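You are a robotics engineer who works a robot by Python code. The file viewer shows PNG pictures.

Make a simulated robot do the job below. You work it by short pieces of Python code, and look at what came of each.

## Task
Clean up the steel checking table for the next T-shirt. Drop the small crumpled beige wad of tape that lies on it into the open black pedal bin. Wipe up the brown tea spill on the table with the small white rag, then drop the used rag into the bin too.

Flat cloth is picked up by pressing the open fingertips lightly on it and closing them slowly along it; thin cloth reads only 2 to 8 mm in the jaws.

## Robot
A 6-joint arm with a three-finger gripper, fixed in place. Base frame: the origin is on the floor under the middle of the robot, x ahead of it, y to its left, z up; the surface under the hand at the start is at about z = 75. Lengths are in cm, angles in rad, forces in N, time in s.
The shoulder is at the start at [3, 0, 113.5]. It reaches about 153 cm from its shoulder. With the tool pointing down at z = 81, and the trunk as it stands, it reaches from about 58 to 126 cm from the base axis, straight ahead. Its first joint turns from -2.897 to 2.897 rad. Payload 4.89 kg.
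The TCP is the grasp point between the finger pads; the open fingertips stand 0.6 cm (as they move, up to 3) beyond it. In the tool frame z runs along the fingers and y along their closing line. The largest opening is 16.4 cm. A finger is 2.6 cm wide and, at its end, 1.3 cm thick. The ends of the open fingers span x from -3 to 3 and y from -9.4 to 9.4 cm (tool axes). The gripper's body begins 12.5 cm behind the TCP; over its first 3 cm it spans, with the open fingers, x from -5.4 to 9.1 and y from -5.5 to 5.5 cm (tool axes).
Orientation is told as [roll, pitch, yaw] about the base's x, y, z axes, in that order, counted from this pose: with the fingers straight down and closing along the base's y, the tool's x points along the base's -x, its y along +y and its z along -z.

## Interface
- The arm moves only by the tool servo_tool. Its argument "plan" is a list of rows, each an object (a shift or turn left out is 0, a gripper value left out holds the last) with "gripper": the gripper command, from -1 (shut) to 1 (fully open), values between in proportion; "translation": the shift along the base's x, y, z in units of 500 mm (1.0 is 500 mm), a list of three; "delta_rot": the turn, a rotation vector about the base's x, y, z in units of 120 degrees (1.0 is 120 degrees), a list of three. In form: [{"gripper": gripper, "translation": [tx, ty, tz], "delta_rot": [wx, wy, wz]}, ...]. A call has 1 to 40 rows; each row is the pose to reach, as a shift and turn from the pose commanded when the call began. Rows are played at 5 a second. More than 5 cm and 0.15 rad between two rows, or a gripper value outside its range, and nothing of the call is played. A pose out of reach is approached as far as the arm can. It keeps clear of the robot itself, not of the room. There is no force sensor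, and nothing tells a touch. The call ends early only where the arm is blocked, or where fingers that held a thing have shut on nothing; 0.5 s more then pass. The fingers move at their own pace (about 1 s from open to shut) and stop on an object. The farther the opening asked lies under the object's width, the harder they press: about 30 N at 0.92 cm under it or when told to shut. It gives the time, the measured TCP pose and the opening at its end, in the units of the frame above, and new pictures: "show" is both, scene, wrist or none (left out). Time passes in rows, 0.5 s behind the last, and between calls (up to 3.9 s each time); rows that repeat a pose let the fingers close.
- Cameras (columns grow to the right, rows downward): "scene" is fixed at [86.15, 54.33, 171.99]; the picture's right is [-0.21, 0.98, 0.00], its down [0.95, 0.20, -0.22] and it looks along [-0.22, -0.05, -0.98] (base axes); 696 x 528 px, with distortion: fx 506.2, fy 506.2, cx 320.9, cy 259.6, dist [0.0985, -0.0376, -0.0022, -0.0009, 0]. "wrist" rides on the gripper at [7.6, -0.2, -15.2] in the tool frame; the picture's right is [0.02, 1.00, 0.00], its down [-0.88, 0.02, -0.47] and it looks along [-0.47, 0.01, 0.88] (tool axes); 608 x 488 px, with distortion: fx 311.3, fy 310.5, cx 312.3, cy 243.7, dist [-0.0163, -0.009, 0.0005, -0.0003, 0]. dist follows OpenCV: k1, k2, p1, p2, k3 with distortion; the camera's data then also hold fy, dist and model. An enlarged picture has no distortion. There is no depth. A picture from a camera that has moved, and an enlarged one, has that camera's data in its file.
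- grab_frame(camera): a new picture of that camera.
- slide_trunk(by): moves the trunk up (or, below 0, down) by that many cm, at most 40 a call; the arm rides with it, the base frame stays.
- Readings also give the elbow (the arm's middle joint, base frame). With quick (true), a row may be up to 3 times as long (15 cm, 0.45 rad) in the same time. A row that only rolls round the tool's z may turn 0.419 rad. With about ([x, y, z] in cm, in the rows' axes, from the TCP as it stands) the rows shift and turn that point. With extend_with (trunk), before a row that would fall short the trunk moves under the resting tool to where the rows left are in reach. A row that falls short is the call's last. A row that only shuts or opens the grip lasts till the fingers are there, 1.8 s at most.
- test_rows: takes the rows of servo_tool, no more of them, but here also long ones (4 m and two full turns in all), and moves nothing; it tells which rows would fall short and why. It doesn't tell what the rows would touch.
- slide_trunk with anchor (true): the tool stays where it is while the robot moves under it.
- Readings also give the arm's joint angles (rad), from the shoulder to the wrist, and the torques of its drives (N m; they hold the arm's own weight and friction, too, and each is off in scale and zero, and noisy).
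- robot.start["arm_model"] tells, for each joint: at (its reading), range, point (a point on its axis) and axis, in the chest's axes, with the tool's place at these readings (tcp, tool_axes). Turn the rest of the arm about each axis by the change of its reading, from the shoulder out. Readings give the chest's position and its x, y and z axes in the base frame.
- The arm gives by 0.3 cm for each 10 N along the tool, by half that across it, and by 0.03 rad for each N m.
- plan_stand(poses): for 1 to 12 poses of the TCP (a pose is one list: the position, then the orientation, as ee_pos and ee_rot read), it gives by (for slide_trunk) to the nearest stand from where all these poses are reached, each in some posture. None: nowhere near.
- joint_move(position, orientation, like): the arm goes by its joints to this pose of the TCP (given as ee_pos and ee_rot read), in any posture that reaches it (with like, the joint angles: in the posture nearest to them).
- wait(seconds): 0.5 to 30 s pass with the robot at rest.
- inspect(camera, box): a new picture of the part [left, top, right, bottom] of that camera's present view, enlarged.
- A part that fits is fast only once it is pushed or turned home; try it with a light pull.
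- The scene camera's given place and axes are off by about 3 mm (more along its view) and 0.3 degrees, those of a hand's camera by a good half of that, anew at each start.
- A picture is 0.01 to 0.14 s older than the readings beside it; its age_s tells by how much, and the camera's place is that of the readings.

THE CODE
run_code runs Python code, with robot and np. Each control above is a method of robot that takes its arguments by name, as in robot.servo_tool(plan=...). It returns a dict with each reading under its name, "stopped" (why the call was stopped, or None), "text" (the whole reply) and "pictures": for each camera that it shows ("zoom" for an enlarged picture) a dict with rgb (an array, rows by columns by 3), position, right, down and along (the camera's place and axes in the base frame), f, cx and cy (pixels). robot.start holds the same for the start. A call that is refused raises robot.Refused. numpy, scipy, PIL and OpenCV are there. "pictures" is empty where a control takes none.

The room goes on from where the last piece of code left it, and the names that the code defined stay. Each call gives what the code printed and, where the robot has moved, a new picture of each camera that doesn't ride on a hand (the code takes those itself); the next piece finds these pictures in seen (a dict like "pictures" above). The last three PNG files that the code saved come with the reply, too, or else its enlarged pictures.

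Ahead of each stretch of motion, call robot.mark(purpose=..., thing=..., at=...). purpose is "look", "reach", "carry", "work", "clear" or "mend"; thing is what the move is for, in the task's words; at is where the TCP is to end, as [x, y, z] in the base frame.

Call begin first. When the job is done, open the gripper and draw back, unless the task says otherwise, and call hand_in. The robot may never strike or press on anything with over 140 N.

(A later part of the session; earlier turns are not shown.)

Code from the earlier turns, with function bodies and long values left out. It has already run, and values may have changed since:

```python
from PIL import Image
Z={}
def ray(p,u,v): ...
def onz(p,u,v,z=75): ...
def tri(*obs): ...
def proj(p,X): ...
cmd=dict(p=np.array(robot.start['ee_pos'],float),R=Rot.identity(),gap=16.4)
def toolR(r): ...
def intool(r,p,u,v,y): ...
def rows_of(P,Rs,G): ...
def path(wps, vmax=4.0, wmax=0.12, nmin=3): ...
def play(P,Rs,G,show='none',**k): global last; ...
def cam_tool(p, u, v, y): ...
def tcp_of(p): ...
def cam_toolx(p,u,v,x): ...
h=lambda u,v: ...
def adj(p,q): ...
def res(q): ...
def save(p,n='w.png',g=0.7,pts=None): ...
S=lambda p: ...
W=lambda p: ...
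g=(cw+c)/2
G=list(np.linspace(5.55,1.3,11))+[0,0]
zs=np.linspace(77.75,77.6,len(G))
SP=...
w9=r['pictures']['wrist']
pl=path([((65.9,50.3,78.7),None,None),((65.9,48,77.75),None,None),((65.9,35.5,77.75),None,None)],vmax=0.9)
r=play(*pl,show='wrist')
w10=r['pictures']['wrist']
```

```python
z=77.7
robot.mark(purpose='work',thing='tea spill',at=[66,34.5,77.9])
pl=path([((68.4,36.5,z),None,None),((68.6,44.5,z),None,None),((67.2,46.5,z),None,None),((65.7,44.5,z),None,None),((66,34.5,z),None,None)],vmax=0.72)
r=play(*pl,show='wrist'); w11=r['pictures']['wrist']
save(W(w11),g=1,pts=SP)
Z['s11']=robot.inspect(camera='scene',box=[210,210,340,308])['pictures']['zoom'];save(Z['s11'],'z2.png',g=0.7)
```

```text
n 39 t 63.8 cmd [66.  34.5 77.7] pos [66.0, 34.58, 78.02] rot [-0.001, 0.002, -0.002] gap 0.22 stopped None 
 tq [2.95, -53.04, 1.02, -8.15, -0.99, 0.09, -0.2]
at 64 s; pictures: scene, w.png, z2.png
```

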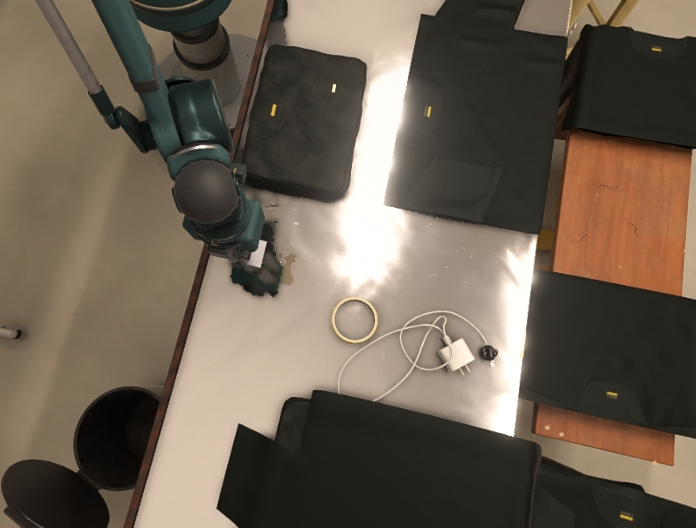

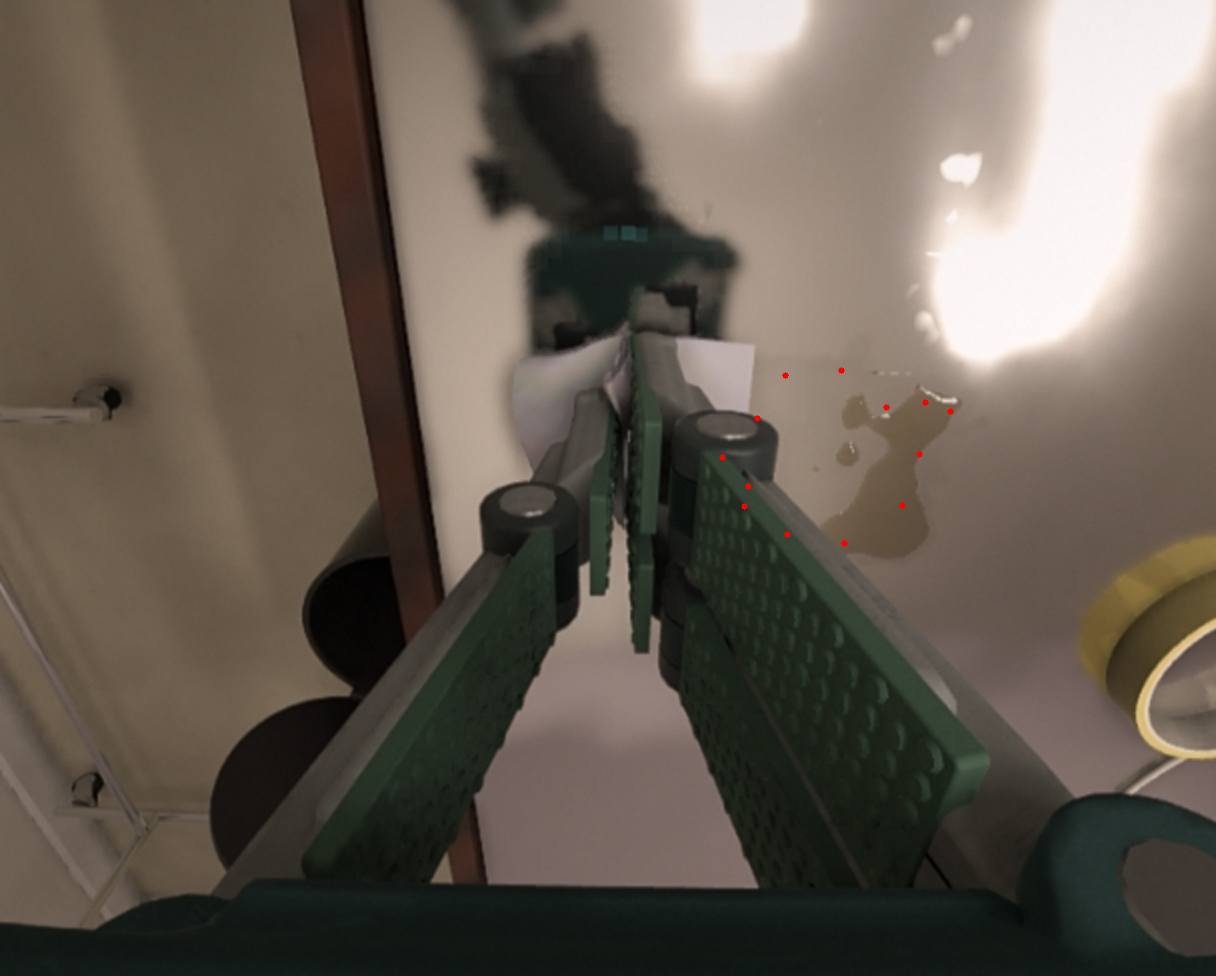

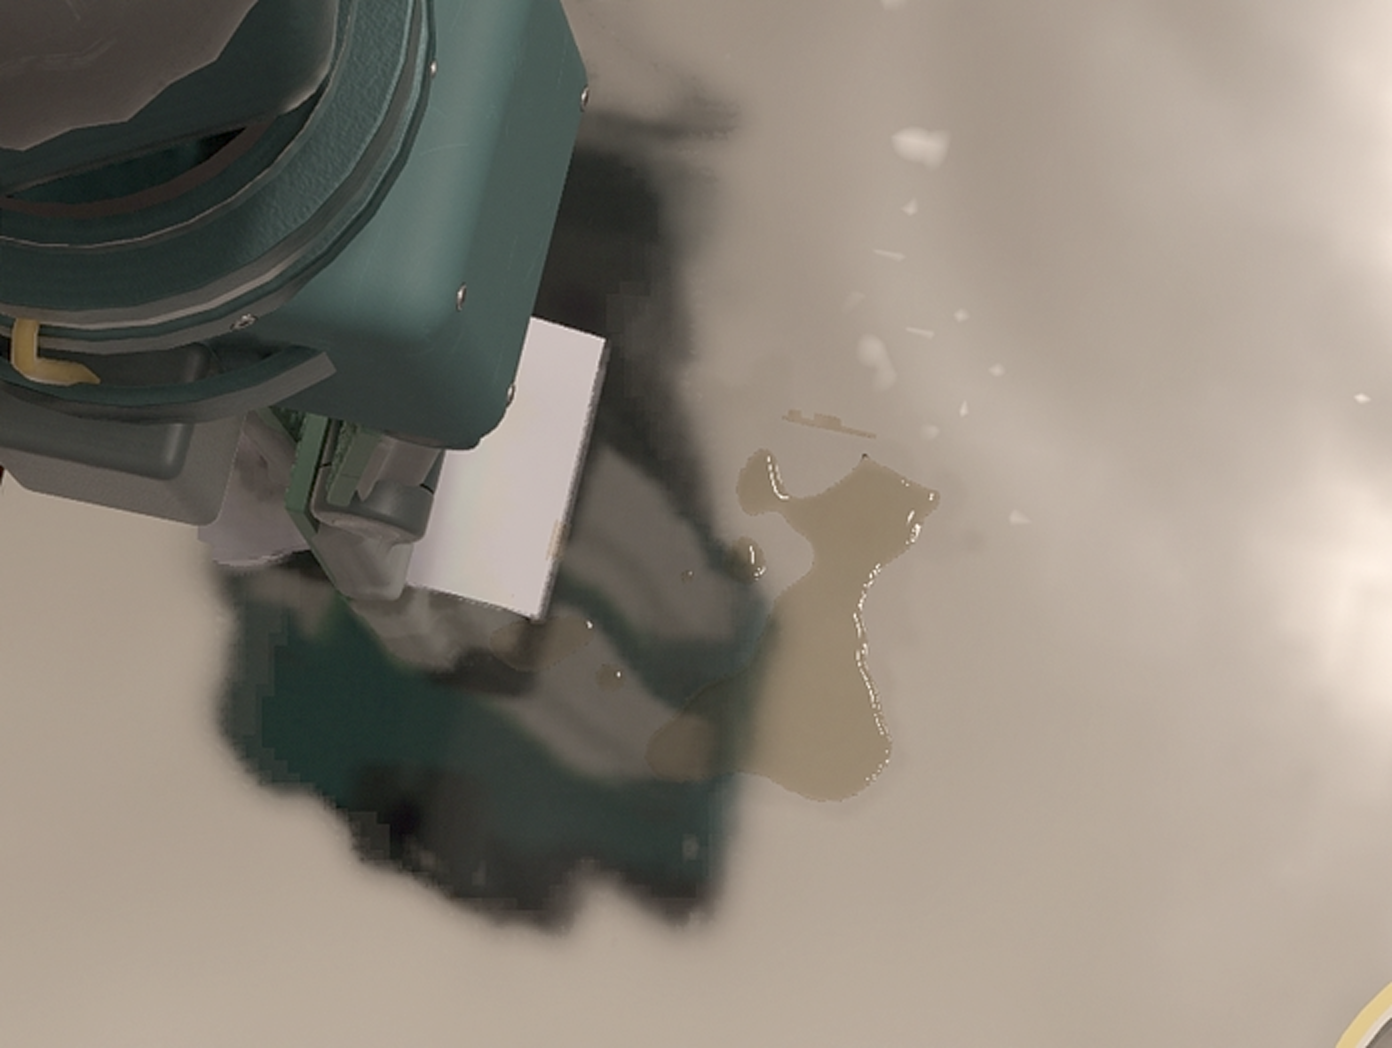

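```python
print([onz(S(Z['s11']),*h(*q)) for q in [(540,645),(650,750),(830,800),(935,497),(865,457),(760,480),(820,420)]])
z=77.68
robot.mark(purpose='work',thing='tea spill',at=[73,35,77.9])
pl=path([((x,y,z),None,None) for x,y in [(69.2,37.5),(69.8,42.5),(67.8,44.6),(65.4,43.3),(67.2,41.4),(69.9,42.8),(67.8,44.6),(65.4,43.2),(67.5,42.2),(69.8,41.5),(70.2,38.2),(73,35)]],vmax=0.6)
n=len(pl[0]);print(n);assert n<=80
k=n//2
r=play(*[a[:k] for a in pl])
assert not r['stopped']
r=play(*[a[k:] for a in pl],show='wrist'); w12=r['pictures']['wrist']
save(W(w12),g=1,pts=SP)
Z['s12']=robot.inspect(camera='scene',box=[210,215,340,313])['pictures']['zoom'];save(Z['s12'],'z2.png',g=0.7)
```

```text
[array([69.27, 38.55, 75.  ]), array([70.76, 40.96, 75.  ]), array([70.99, 44.36, 75.  ]), array([65.09, 45.01, 75.  ]), array([64.62, 43.59, 75.  ]), array([65.44, 41.8 , 75.  ]), array([64.1 , 42.63, 75.  ])]
69
n 34 t 71.1 cmd [68.47 41.73 77.68] pos [68.57, 41.66, 77.88] rot [-0.004, 0.004, -0.002] gap 0.22 stopped None 
 tq [1.73, -54.99, 0.44, -9.56, -0.49, -0.66, 0.05]
n 35 t 78.4 cmd [73.   35.   77.68] pos [72.85, 35.13, 77.89] rot [-0.003, 0.004, 0.0] gap 0.22 stopped None 
 tq [2.52, -55.95, 0.74, -10.96, -0.92, -0.42, -0.08]
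at 78 s; pictures: scene, w.png, z2.png
```

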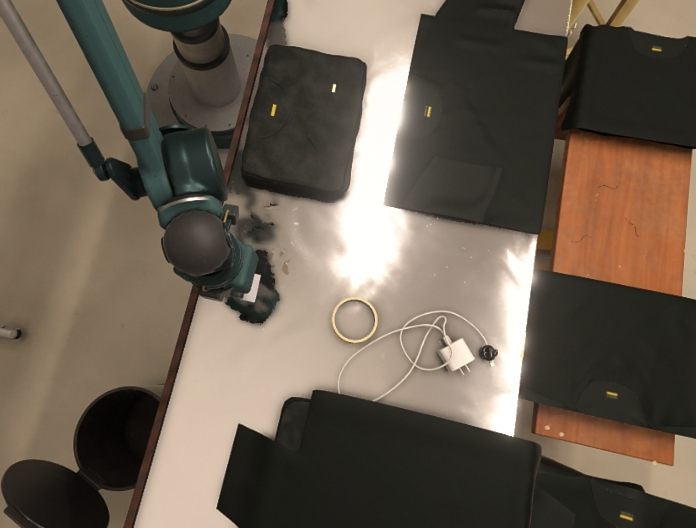

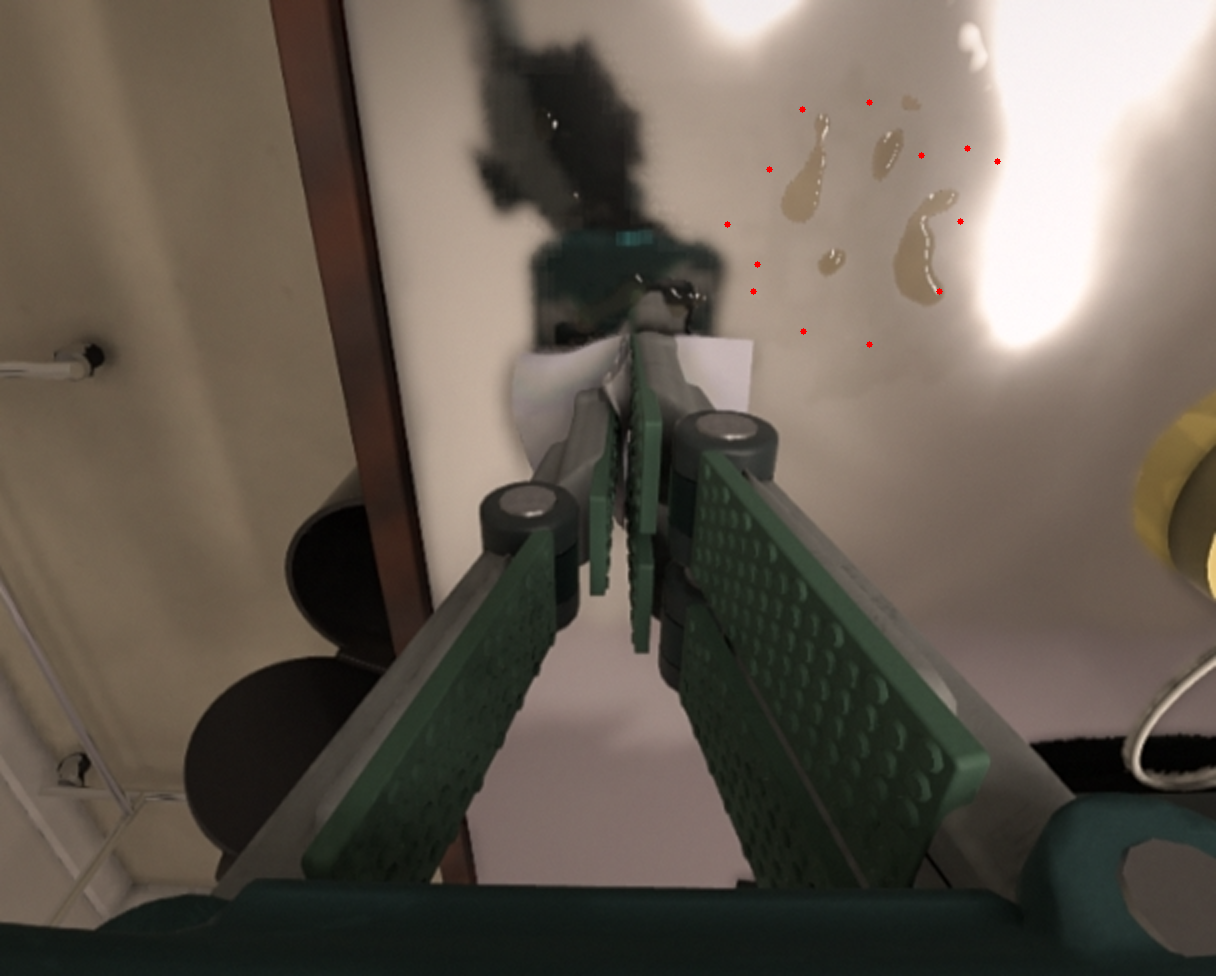

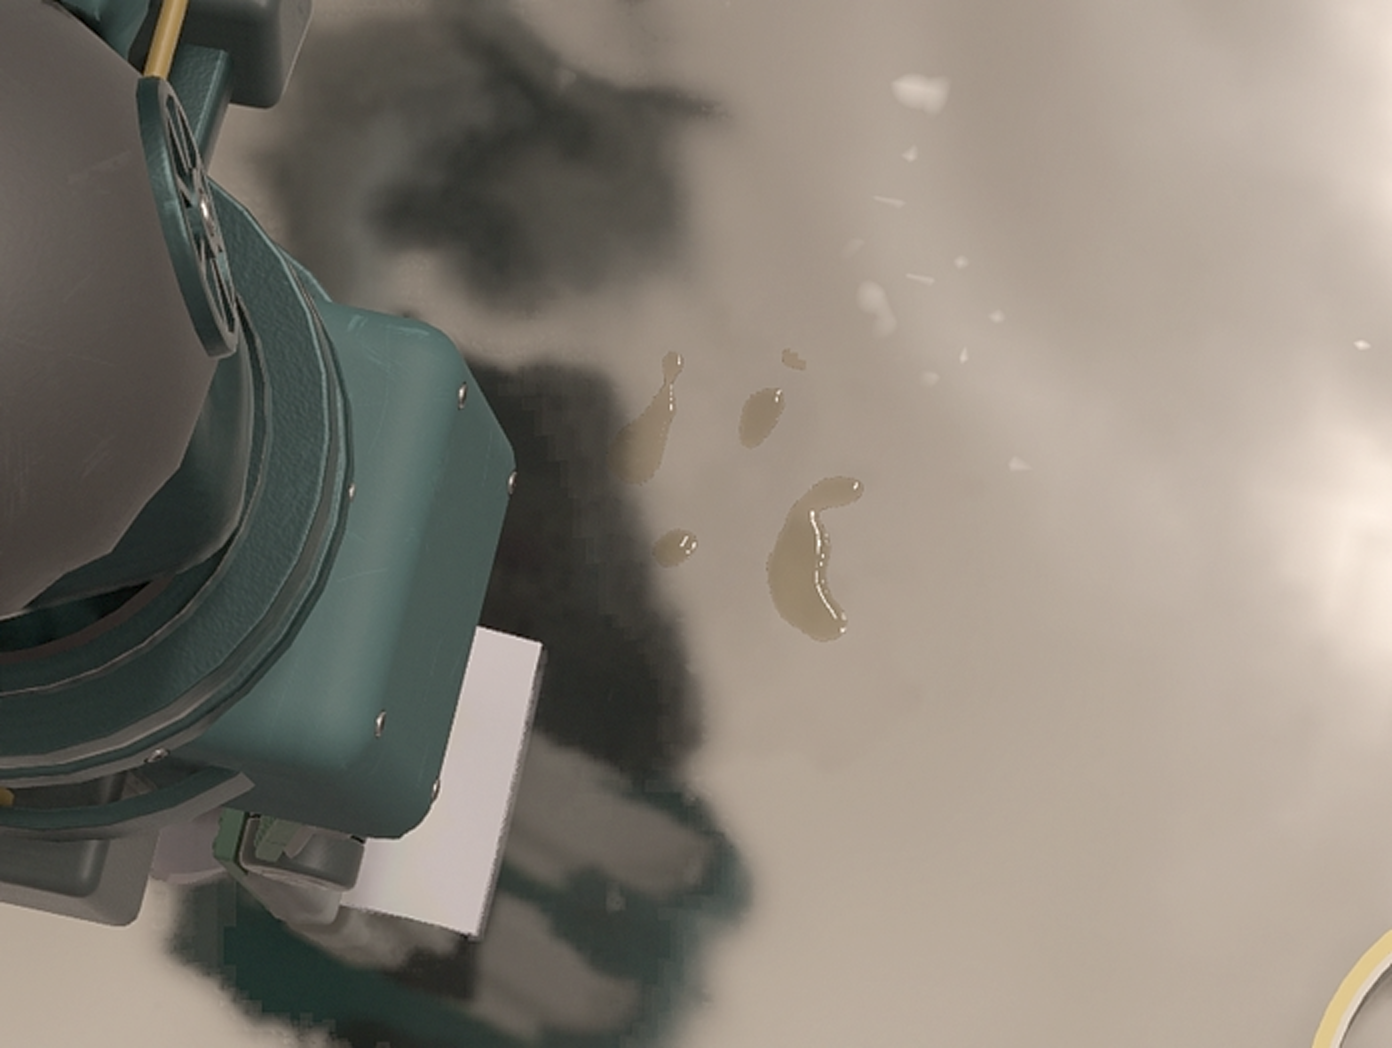

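```python
Z['a']=robot.inspect(camera='wrist',box=[210,30,410,190])['pictures']['zoom'];save(Z['a'],'z.png',g=0.5)
Z['b']=robot.inspect(camera='wrist',box=[330,20,560,204])['pictures']['zoom'];save(Z['b'],'z2.png',g=1.2)
print([onz(W(w12),*h(*q)) for q in [(640,280),(700,298),(553,122),(575,195),(803,195),(822,125),(832,260),(888,152),(918,265),(940,200),(910,103)]])
```

```text
[array([68.56, 35.29, 75.  ]), array([69.03, 37.02, 75.  ]), array([64.71, 32.97, 75.  ]), array([66.4 , 33.49, 75.  ]), array([66.27, 39.57, 75.  ]), array([64.63, 39.81, 75.  ]), array([67.91, 40.62, 75.  ]), array([65.19, 41.63, 75.  ]), array([67.98, 43.07, 75.  ]), array([66.3 , 43.28, 75.  ]), array([64.07, 41.97, 75.  ])]
at 78 s; pictures: z.png, z2.png
```

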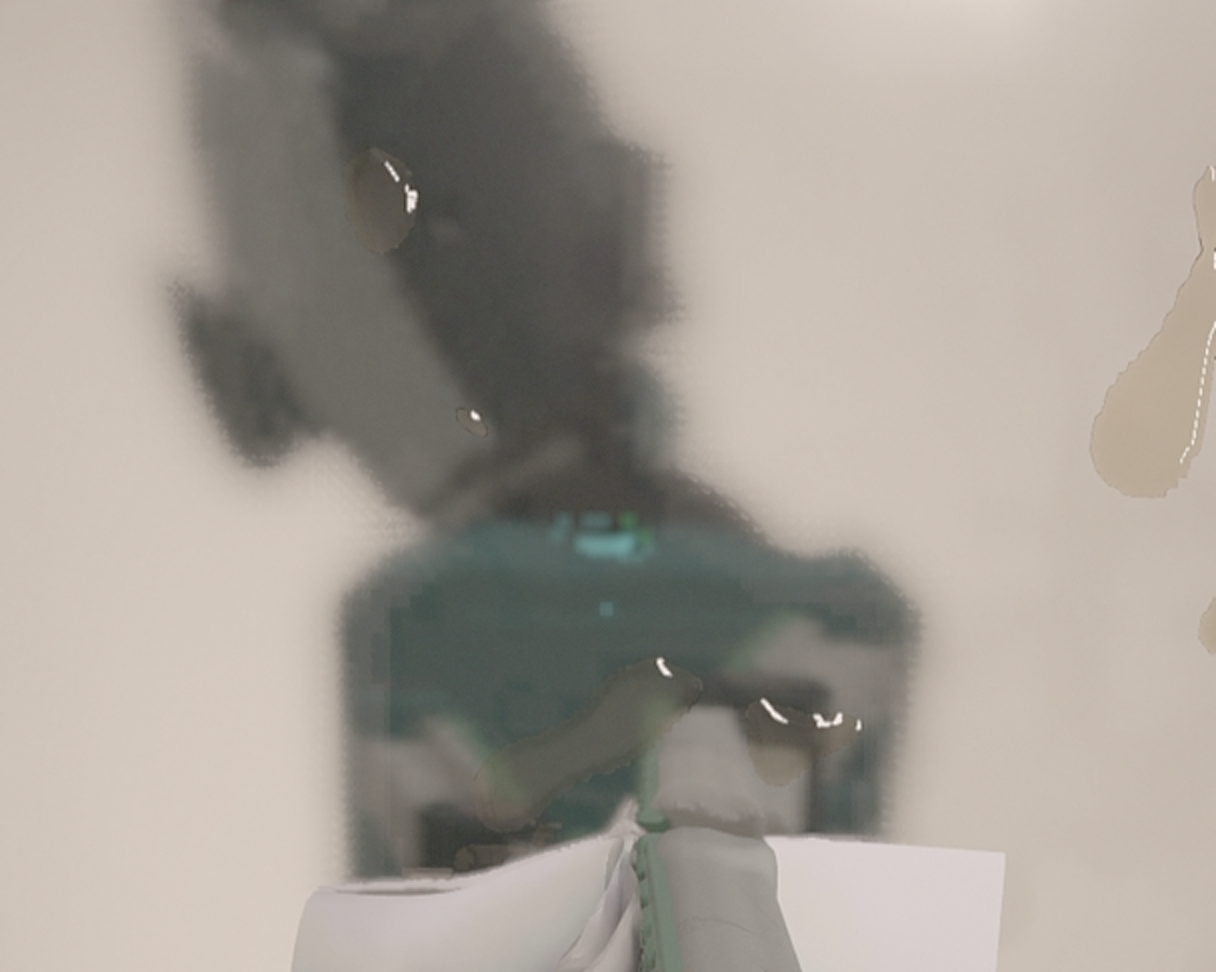

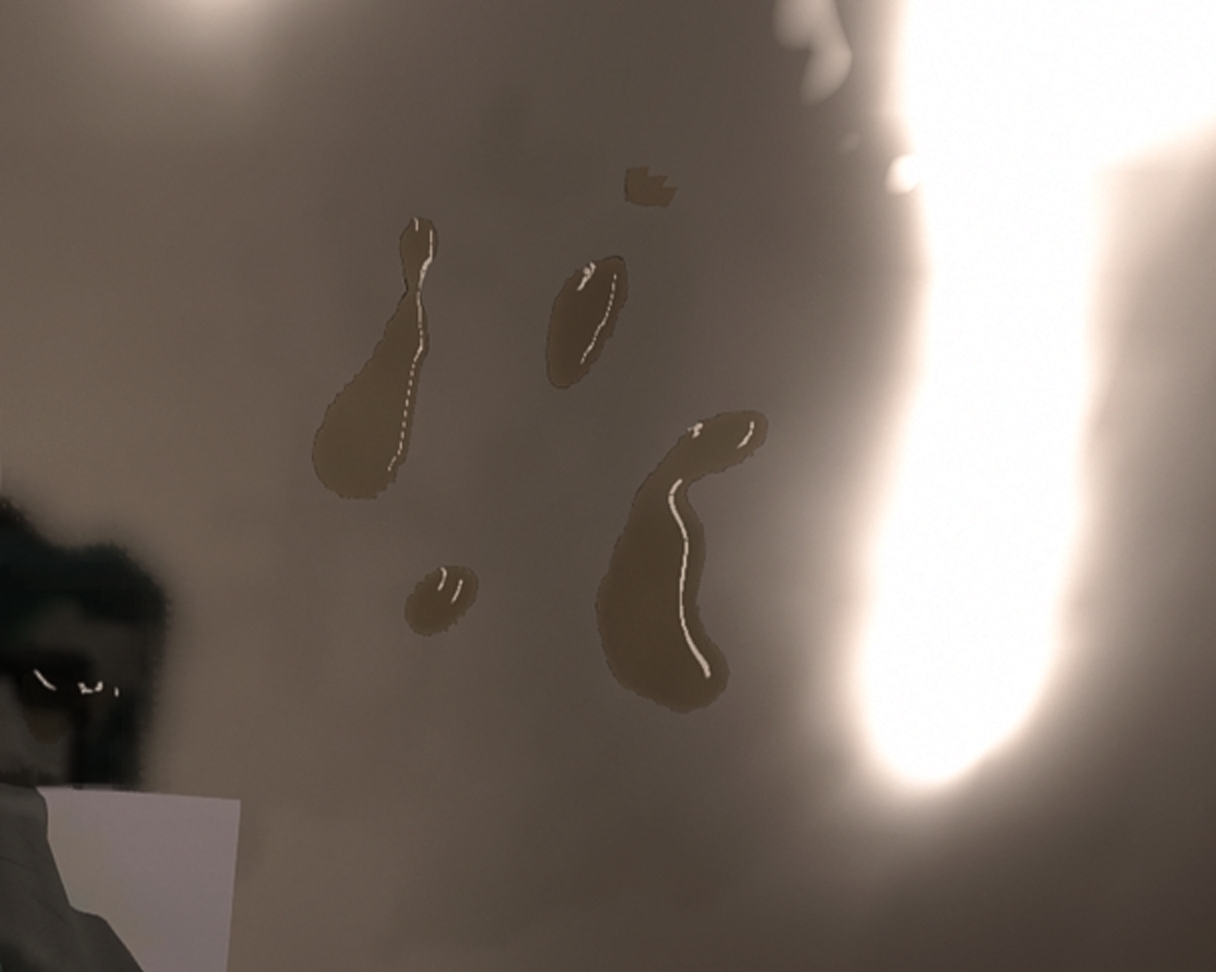

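```python
z=77.68
robot.mark(purpose='work',thing='tea spill',at=[68.5,47.5,77.9])
r=play(*path([((72.3,34,78.9),None,None),((70.6,31.6,78.7),None,None),((69.6,31.2,z),None,None)],vmax=1.2))
assert not r['stopped']
pl=path([((x,y,z),None,None) for x,y in [(66.2,31.4),(66.5,32.6),(68.6,34.4),(68.3,36.3),(66.0,38.3),(65.9,40.6),(67.2,42.6),(68.5,47.5)]],vmax=0.31)
n=len(pl[0]);print(n);assert n<=80
k=n//2
r=play(*[a[:k] for a in pl])
assert not r['stopped']
r=play(*[a[k:] for a in pl],show='wrist'); w13=r['pictures']['wrist']
save(W(w13),g=1,pts=SP)
Z['s13']=robot.inspect(camera='scene',box=[205,215,335,313])['pictures']['zoom'];save(Z['s13'],'z2.png',g=0.7)
```

```text
n 8 t 80.4 cmd [69.6  31.2  77.68] pos [69.48, 31.18, 77.92] rot [-0.001, -0.002, -0.004] gap 0.22 stopped None 
 tq [0.21, -54.85, 0.54, -6.85, 0.29, 1.25, -0.29]
75
n 37 t 88.3 cmd [67.09 37.3  77.68] pos [67.16, 37.17, 77.92] rot [-0.001, -0.002, -0.002] gap 0.22 stopped None 
 tq [-0.77, -55.63, 0.35, -7.94, 0.38, 0.57, -0.16]
n 38 t 96.2 cmd [68.5  47.5  77.68] pos [68.48, 47.3, 78.07] rot [-0.006, 0.0, -0.004] gap 0.22 stopped None 
 tq [-0.85, -59.01, 0.43, -11.09, 0.56, -0.21, -0.17]
at 96 s; pictures: scene, w.png, z2.png
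```

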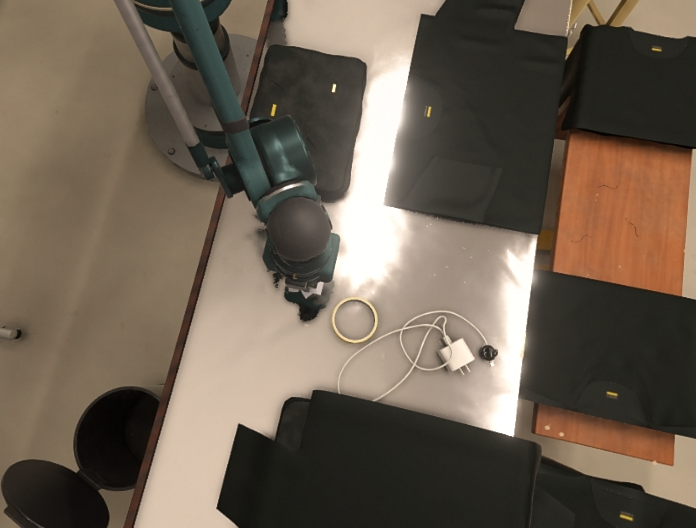

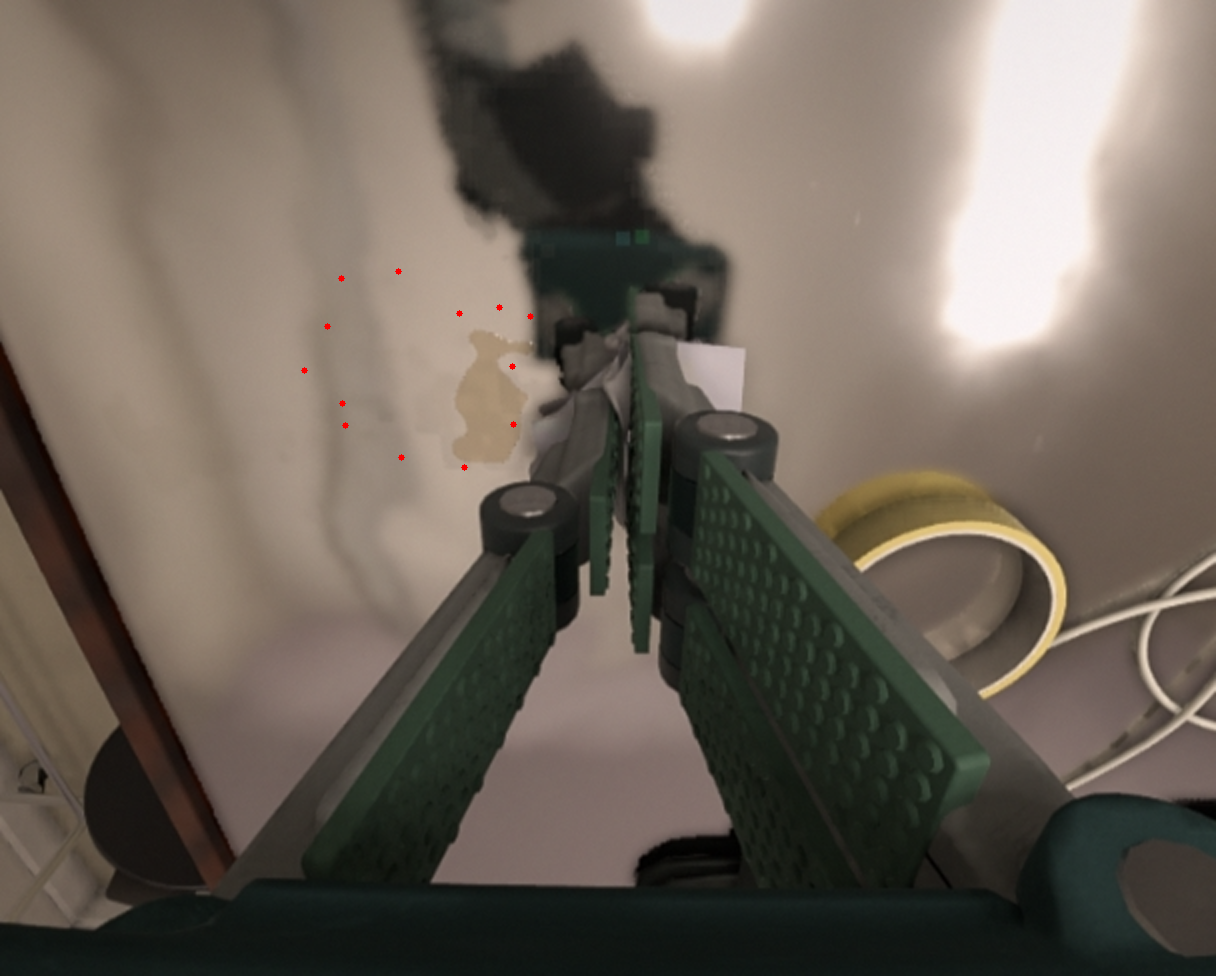

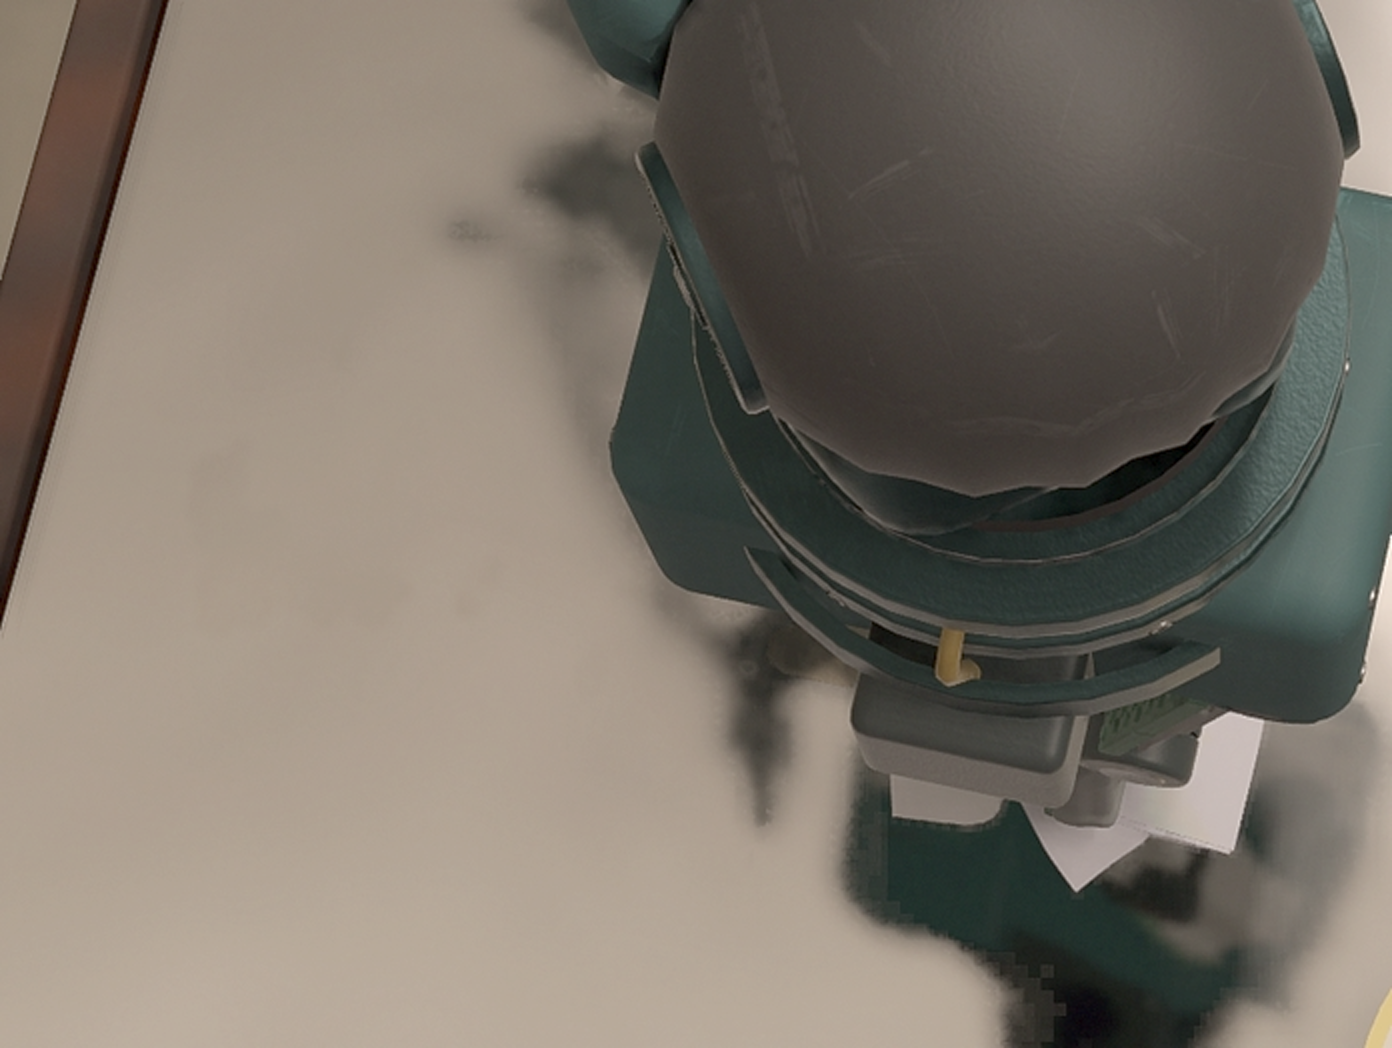

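```python
Z['a']=robot.inspect(camera='wrist',box=[190,110,400,278])['pictures']['zoom'];save(Z['a'],'z.png',g=0.7)
print([onz(W(w13),*h(*q)) for q in [(480,330),(530,347),(457,400),(527,400),(455,450),(510,460)]])
```

```text
[array([65.73, 43.08, 75.  ]), array([66.21, 44.52, 75.  ]), array([67.92, 42.16, 75.  ]), array([67.88, 44.33, 75.  ]), array([69.63, 41.91, 75.  ]), array([69.96, 43.66, 75.  ])]
at 96 s; pictures: z.png
```

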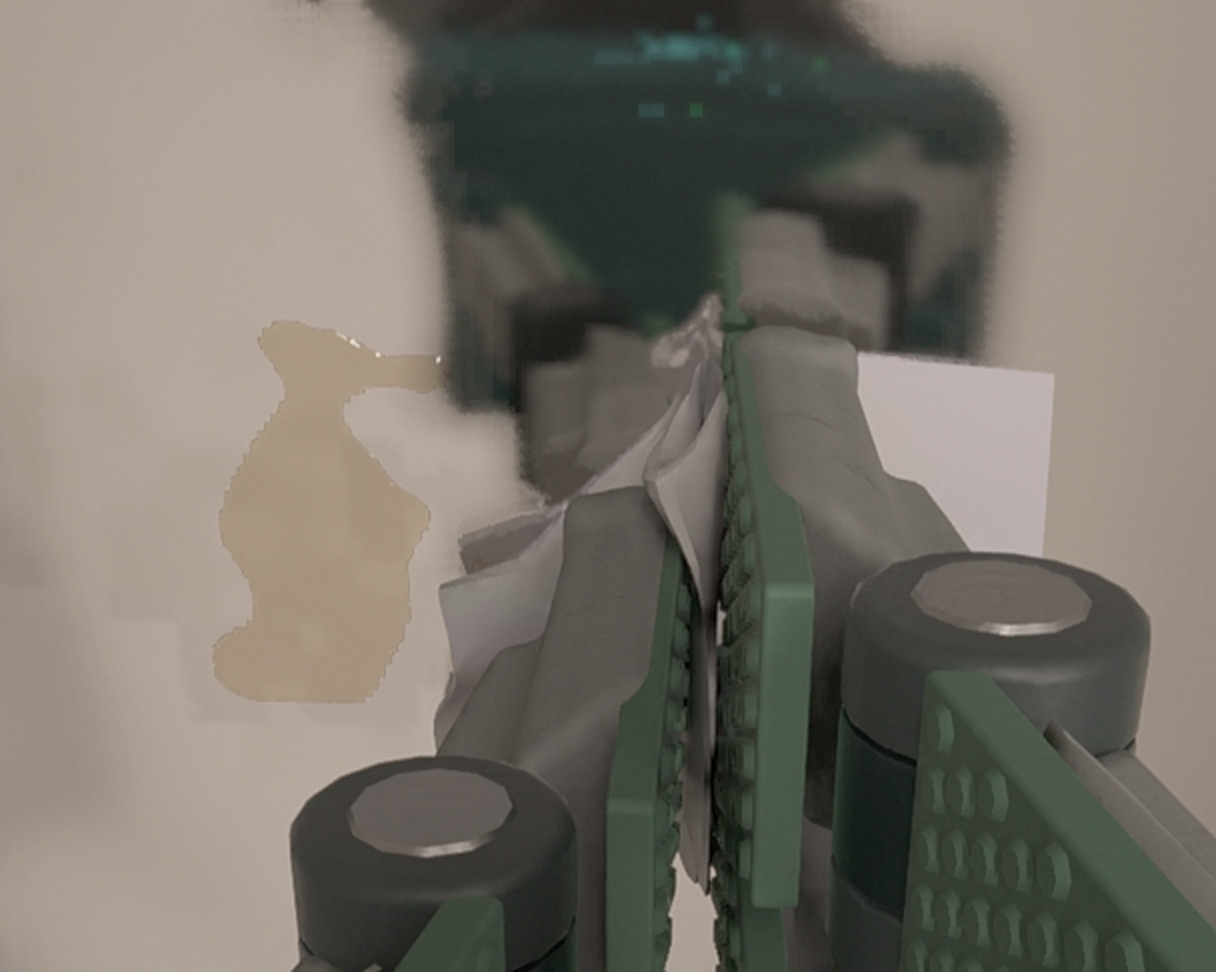

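```python
z=77.85
robot.mark(purpose='work',thing='tea spill',at=[68.5,37,77.95])
r=play(*path([((68.4,46.3,78.9),None,None),((68,41.5,78.9),None,None),((67.8,40.2,z),None,None)],vmax=1.4))
assert not r['stopped']
pl=path([((x,y,z),None,None) for x,y in [(67.0,41.2),(67.8,42.2),(68.6,41.2),(67.8,40.0),(68,38.4),(68.5,37)]],vmax=0.22)
n=len(pl[0]);print(n);assert n<=40
r=play(*pl,show='wrist'); w14=r['pictures']['wrist']
save(W(w14),g=1,pts=SP)
Z['s14']=robot.inspect(camera='scene',box=[215,215,345,313])['pictures']['zoom'];save(Z['s14'],'z2.png',g=0.7)
```

```text
n 8 t 98.2 cmd [67.8  40.2  77.85] pos [67.8, 40.33, 78.0] rot [-0.001, 0.001, -0.001] gap 0.22 stopped None 
 tq [1.89, -58.06, 0.45, -9.75, -0.42, 0.4, -0.24]
42
Traceback (most recent call last):
  File "code26", line 7, in <module>
    n=len(pl[0]);print(n);assert n<=40
                                 ^^^^^
AssertionError
at 98 s; pictures: scene
```

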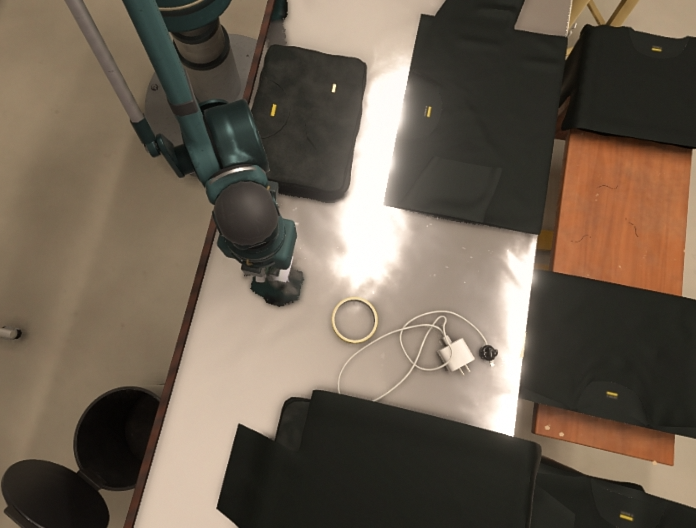

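```python
robot.mark(purpose='work',thing='tea spill',at=[68.5,37,77.95])
pl=path([((x,y,z),None,None) for x,y in [(67.0,41.2),(67.8,42.2),(68.6,41.2),(67.8,40.0),(68,38.4),(68.5,37)]],vmax=0.235)
r=play(*pl,show='wrist'); w14=r['pictures']['wrist']
save(W(w14),g=1,pts=SP)
Z['s14']=robot.inspect(camera='scene',box=[215,215,345,313])['pictures']['zoom'];save(Z['s14'],'z2.png',g=0.7)
Z['a']=robot.inspect(camera='wrist',box=[240,100,500,308])['pictures']['zoom'];save(Z['a'],'z.png',g=0.8)
```

```text
n 39 t 106.3 cmd [68.5  37.   77.85] pos [68.36, 37.13, 78.02] rot [-0.001, 0.001, -0.001] gap 0.22 stopped None 
 tq [0.78, -56.71, 0.24, -9.6, -0.64, -0.13, -0.2]
at 106 s; pictures: scene, w.png, z2.png, z.png
```

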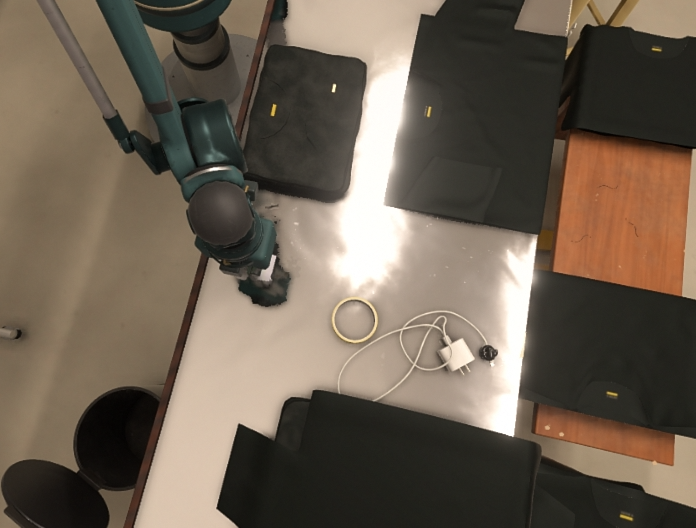

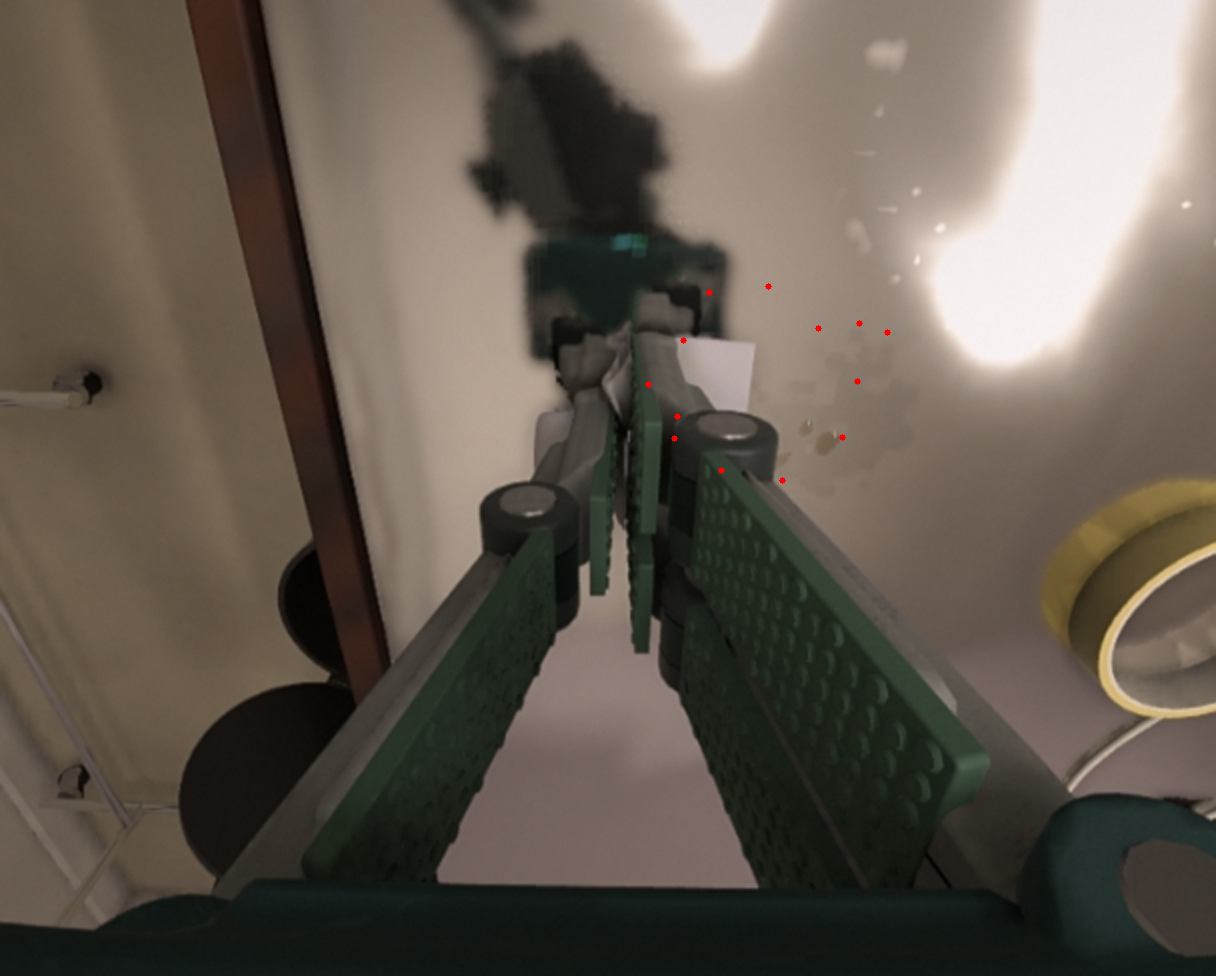

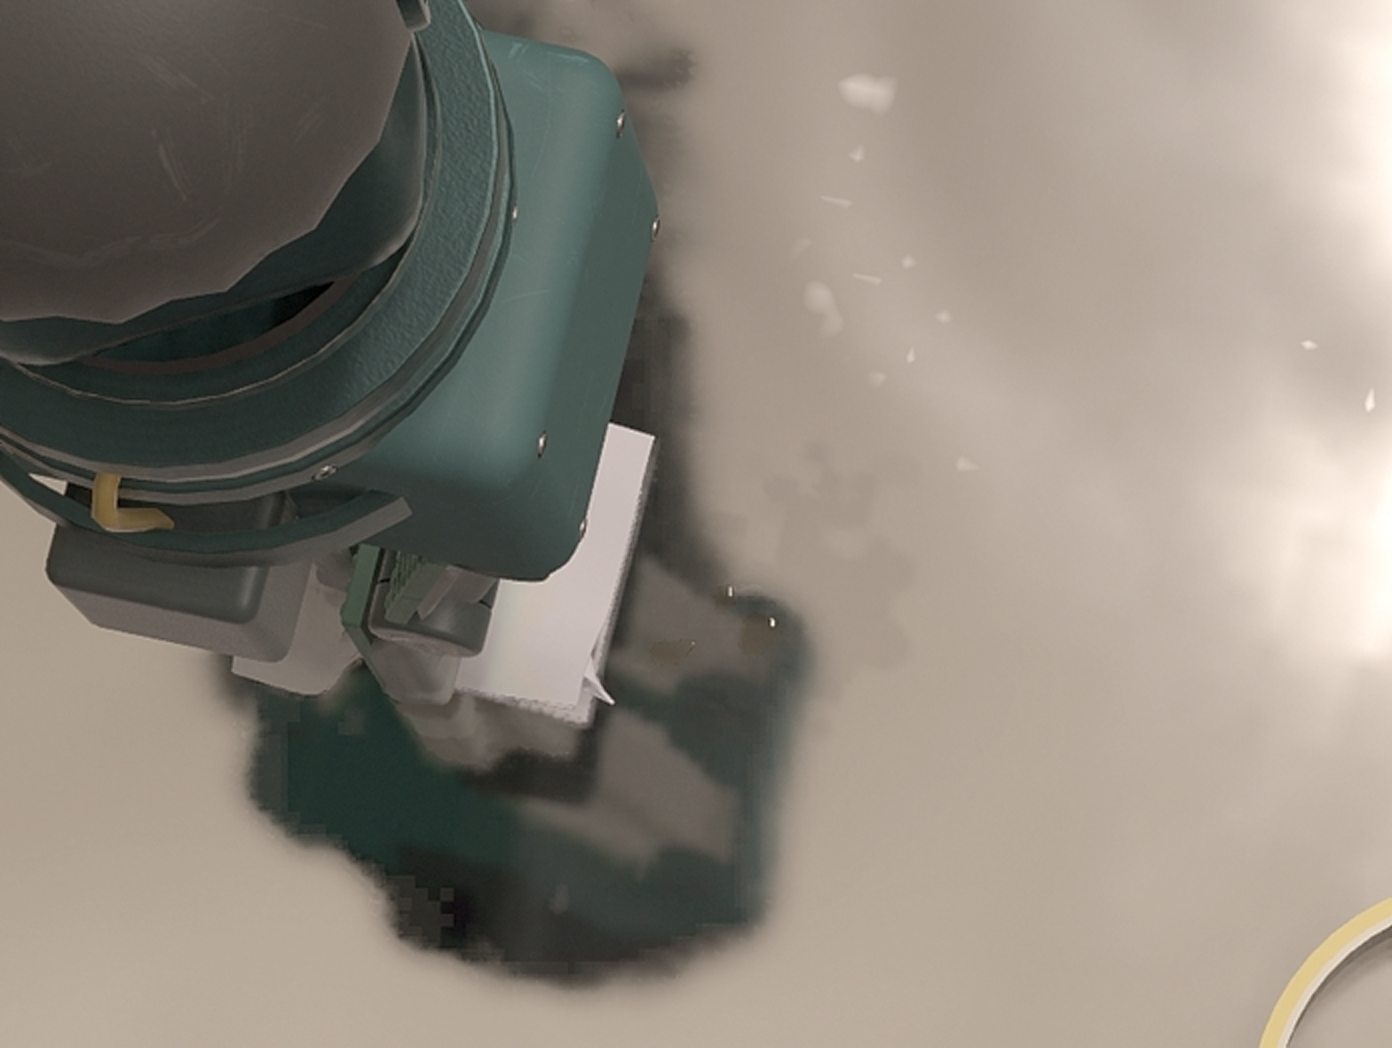

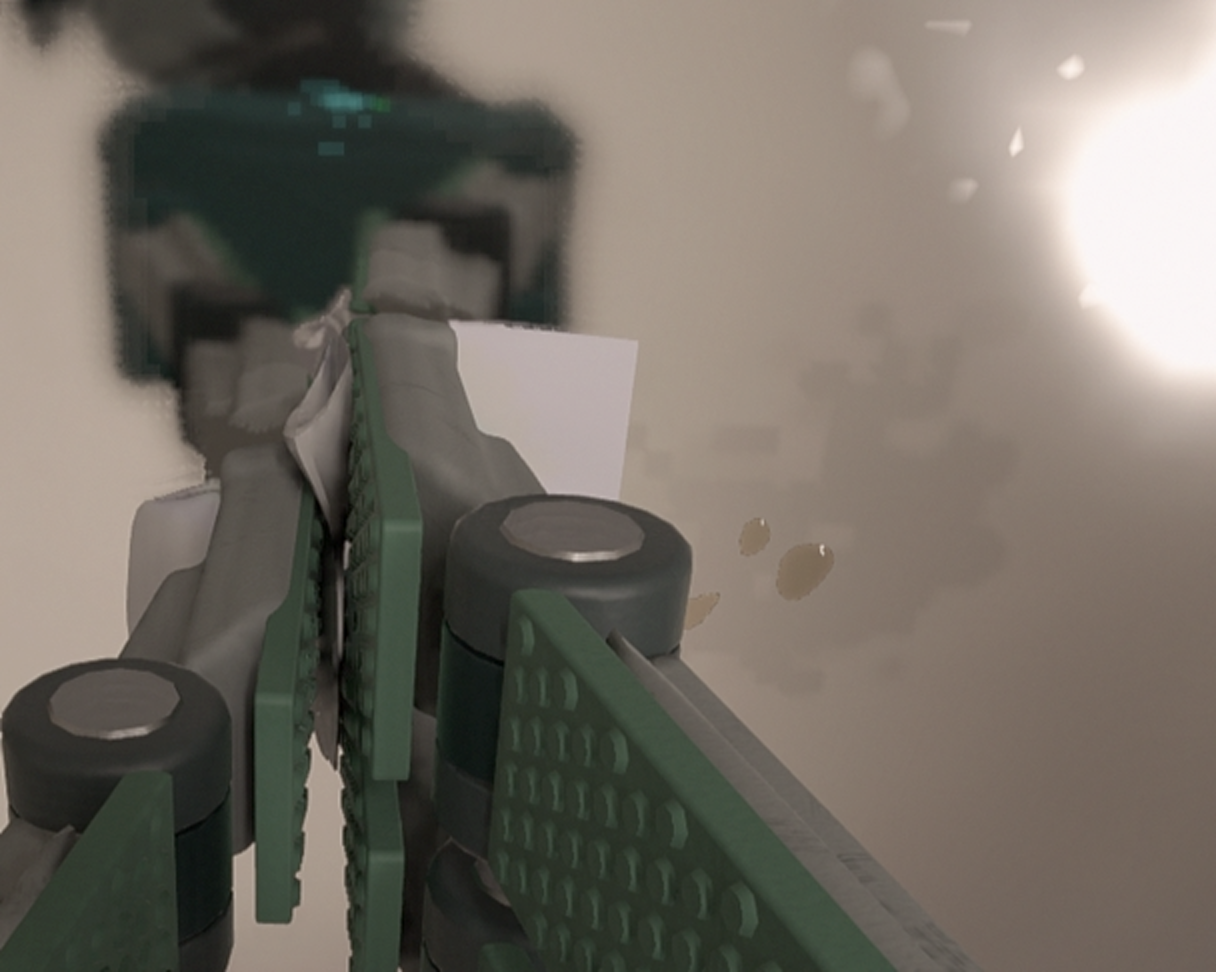

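```python
z=77.8
robot.mark(purpose='work',thing='tea spill',at=[75,38.5,77.95])
pl=path([((x,y,z),None,None) for x,y in [(69.6,39.2),(69.6,41.5),(70.6,42.2),(72,41),(75,38.5)]],vmax=0.31)
r=play(*pl,show='wrist'); w15=r['pictures']['wrist']
save(W(w15),g=1)
Z['s15']=robot.inspect(camera='scene',box=[215,215,345,313])['pictures']['zoom'];save(Z['s15'],'z2.png',g=0.7)
Z['a']=robot.inspect(camera='wrist',box=[200,10,480,234])['pictures']['zoom'];save(Z['a'],'z.png',g=0.6)
```

```text
Traceback (most recent call last):
  File "code28", line 5, in <module>
    r=play(*pl,show='wrist'); w15=r['pictures']['wrist']
  File "code5", line 35, in play
    r=robot.servo_tool(plan=rows_of(P,Rs,G),**kw,**k)
Refused: the rows must be a list of 1 to 40 entries
at 106 s; pictures: none, as the robot has not moved
```

```python
pl=path([((x,y,z),None,None) for x,y in [(69.6,39.2),(69.6,41.5),(70.6,42.2),(72,41),(75,38.5)]],vmax=0.33)
robot.mark(purpose='work',thing='tea spill',at=[75,38.5,77.95])
r=play(*pl,show='wrist'); w15=r['pictures']['wrist']
save(W(w15),g=1)
Z['s15']=robot.inspect(camera='scene',box=[215,215,345,313])['pictures']['zoom'];save(Z['s15'],'z2.png',g=0.7)
Z['a']=robot.inspect(camera='wrist',box=[200,10,480,234])['pictures']['zoom'];save(Z['a'],'z.png',g=0.6)
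```

```text
n 39 t 114.3 cmd [75.  38.5 77.8] pos [74.87, 38.62, 78.07] rot [-0.002, 0.003, -0.001] gap 0.22 stopped None 
 tq [2.7, -59.71, 0.07, -10.38, -0.49, -0.36, -0.34]
at 114 s; pictures: scene, w.png, z2.png, z.png
```

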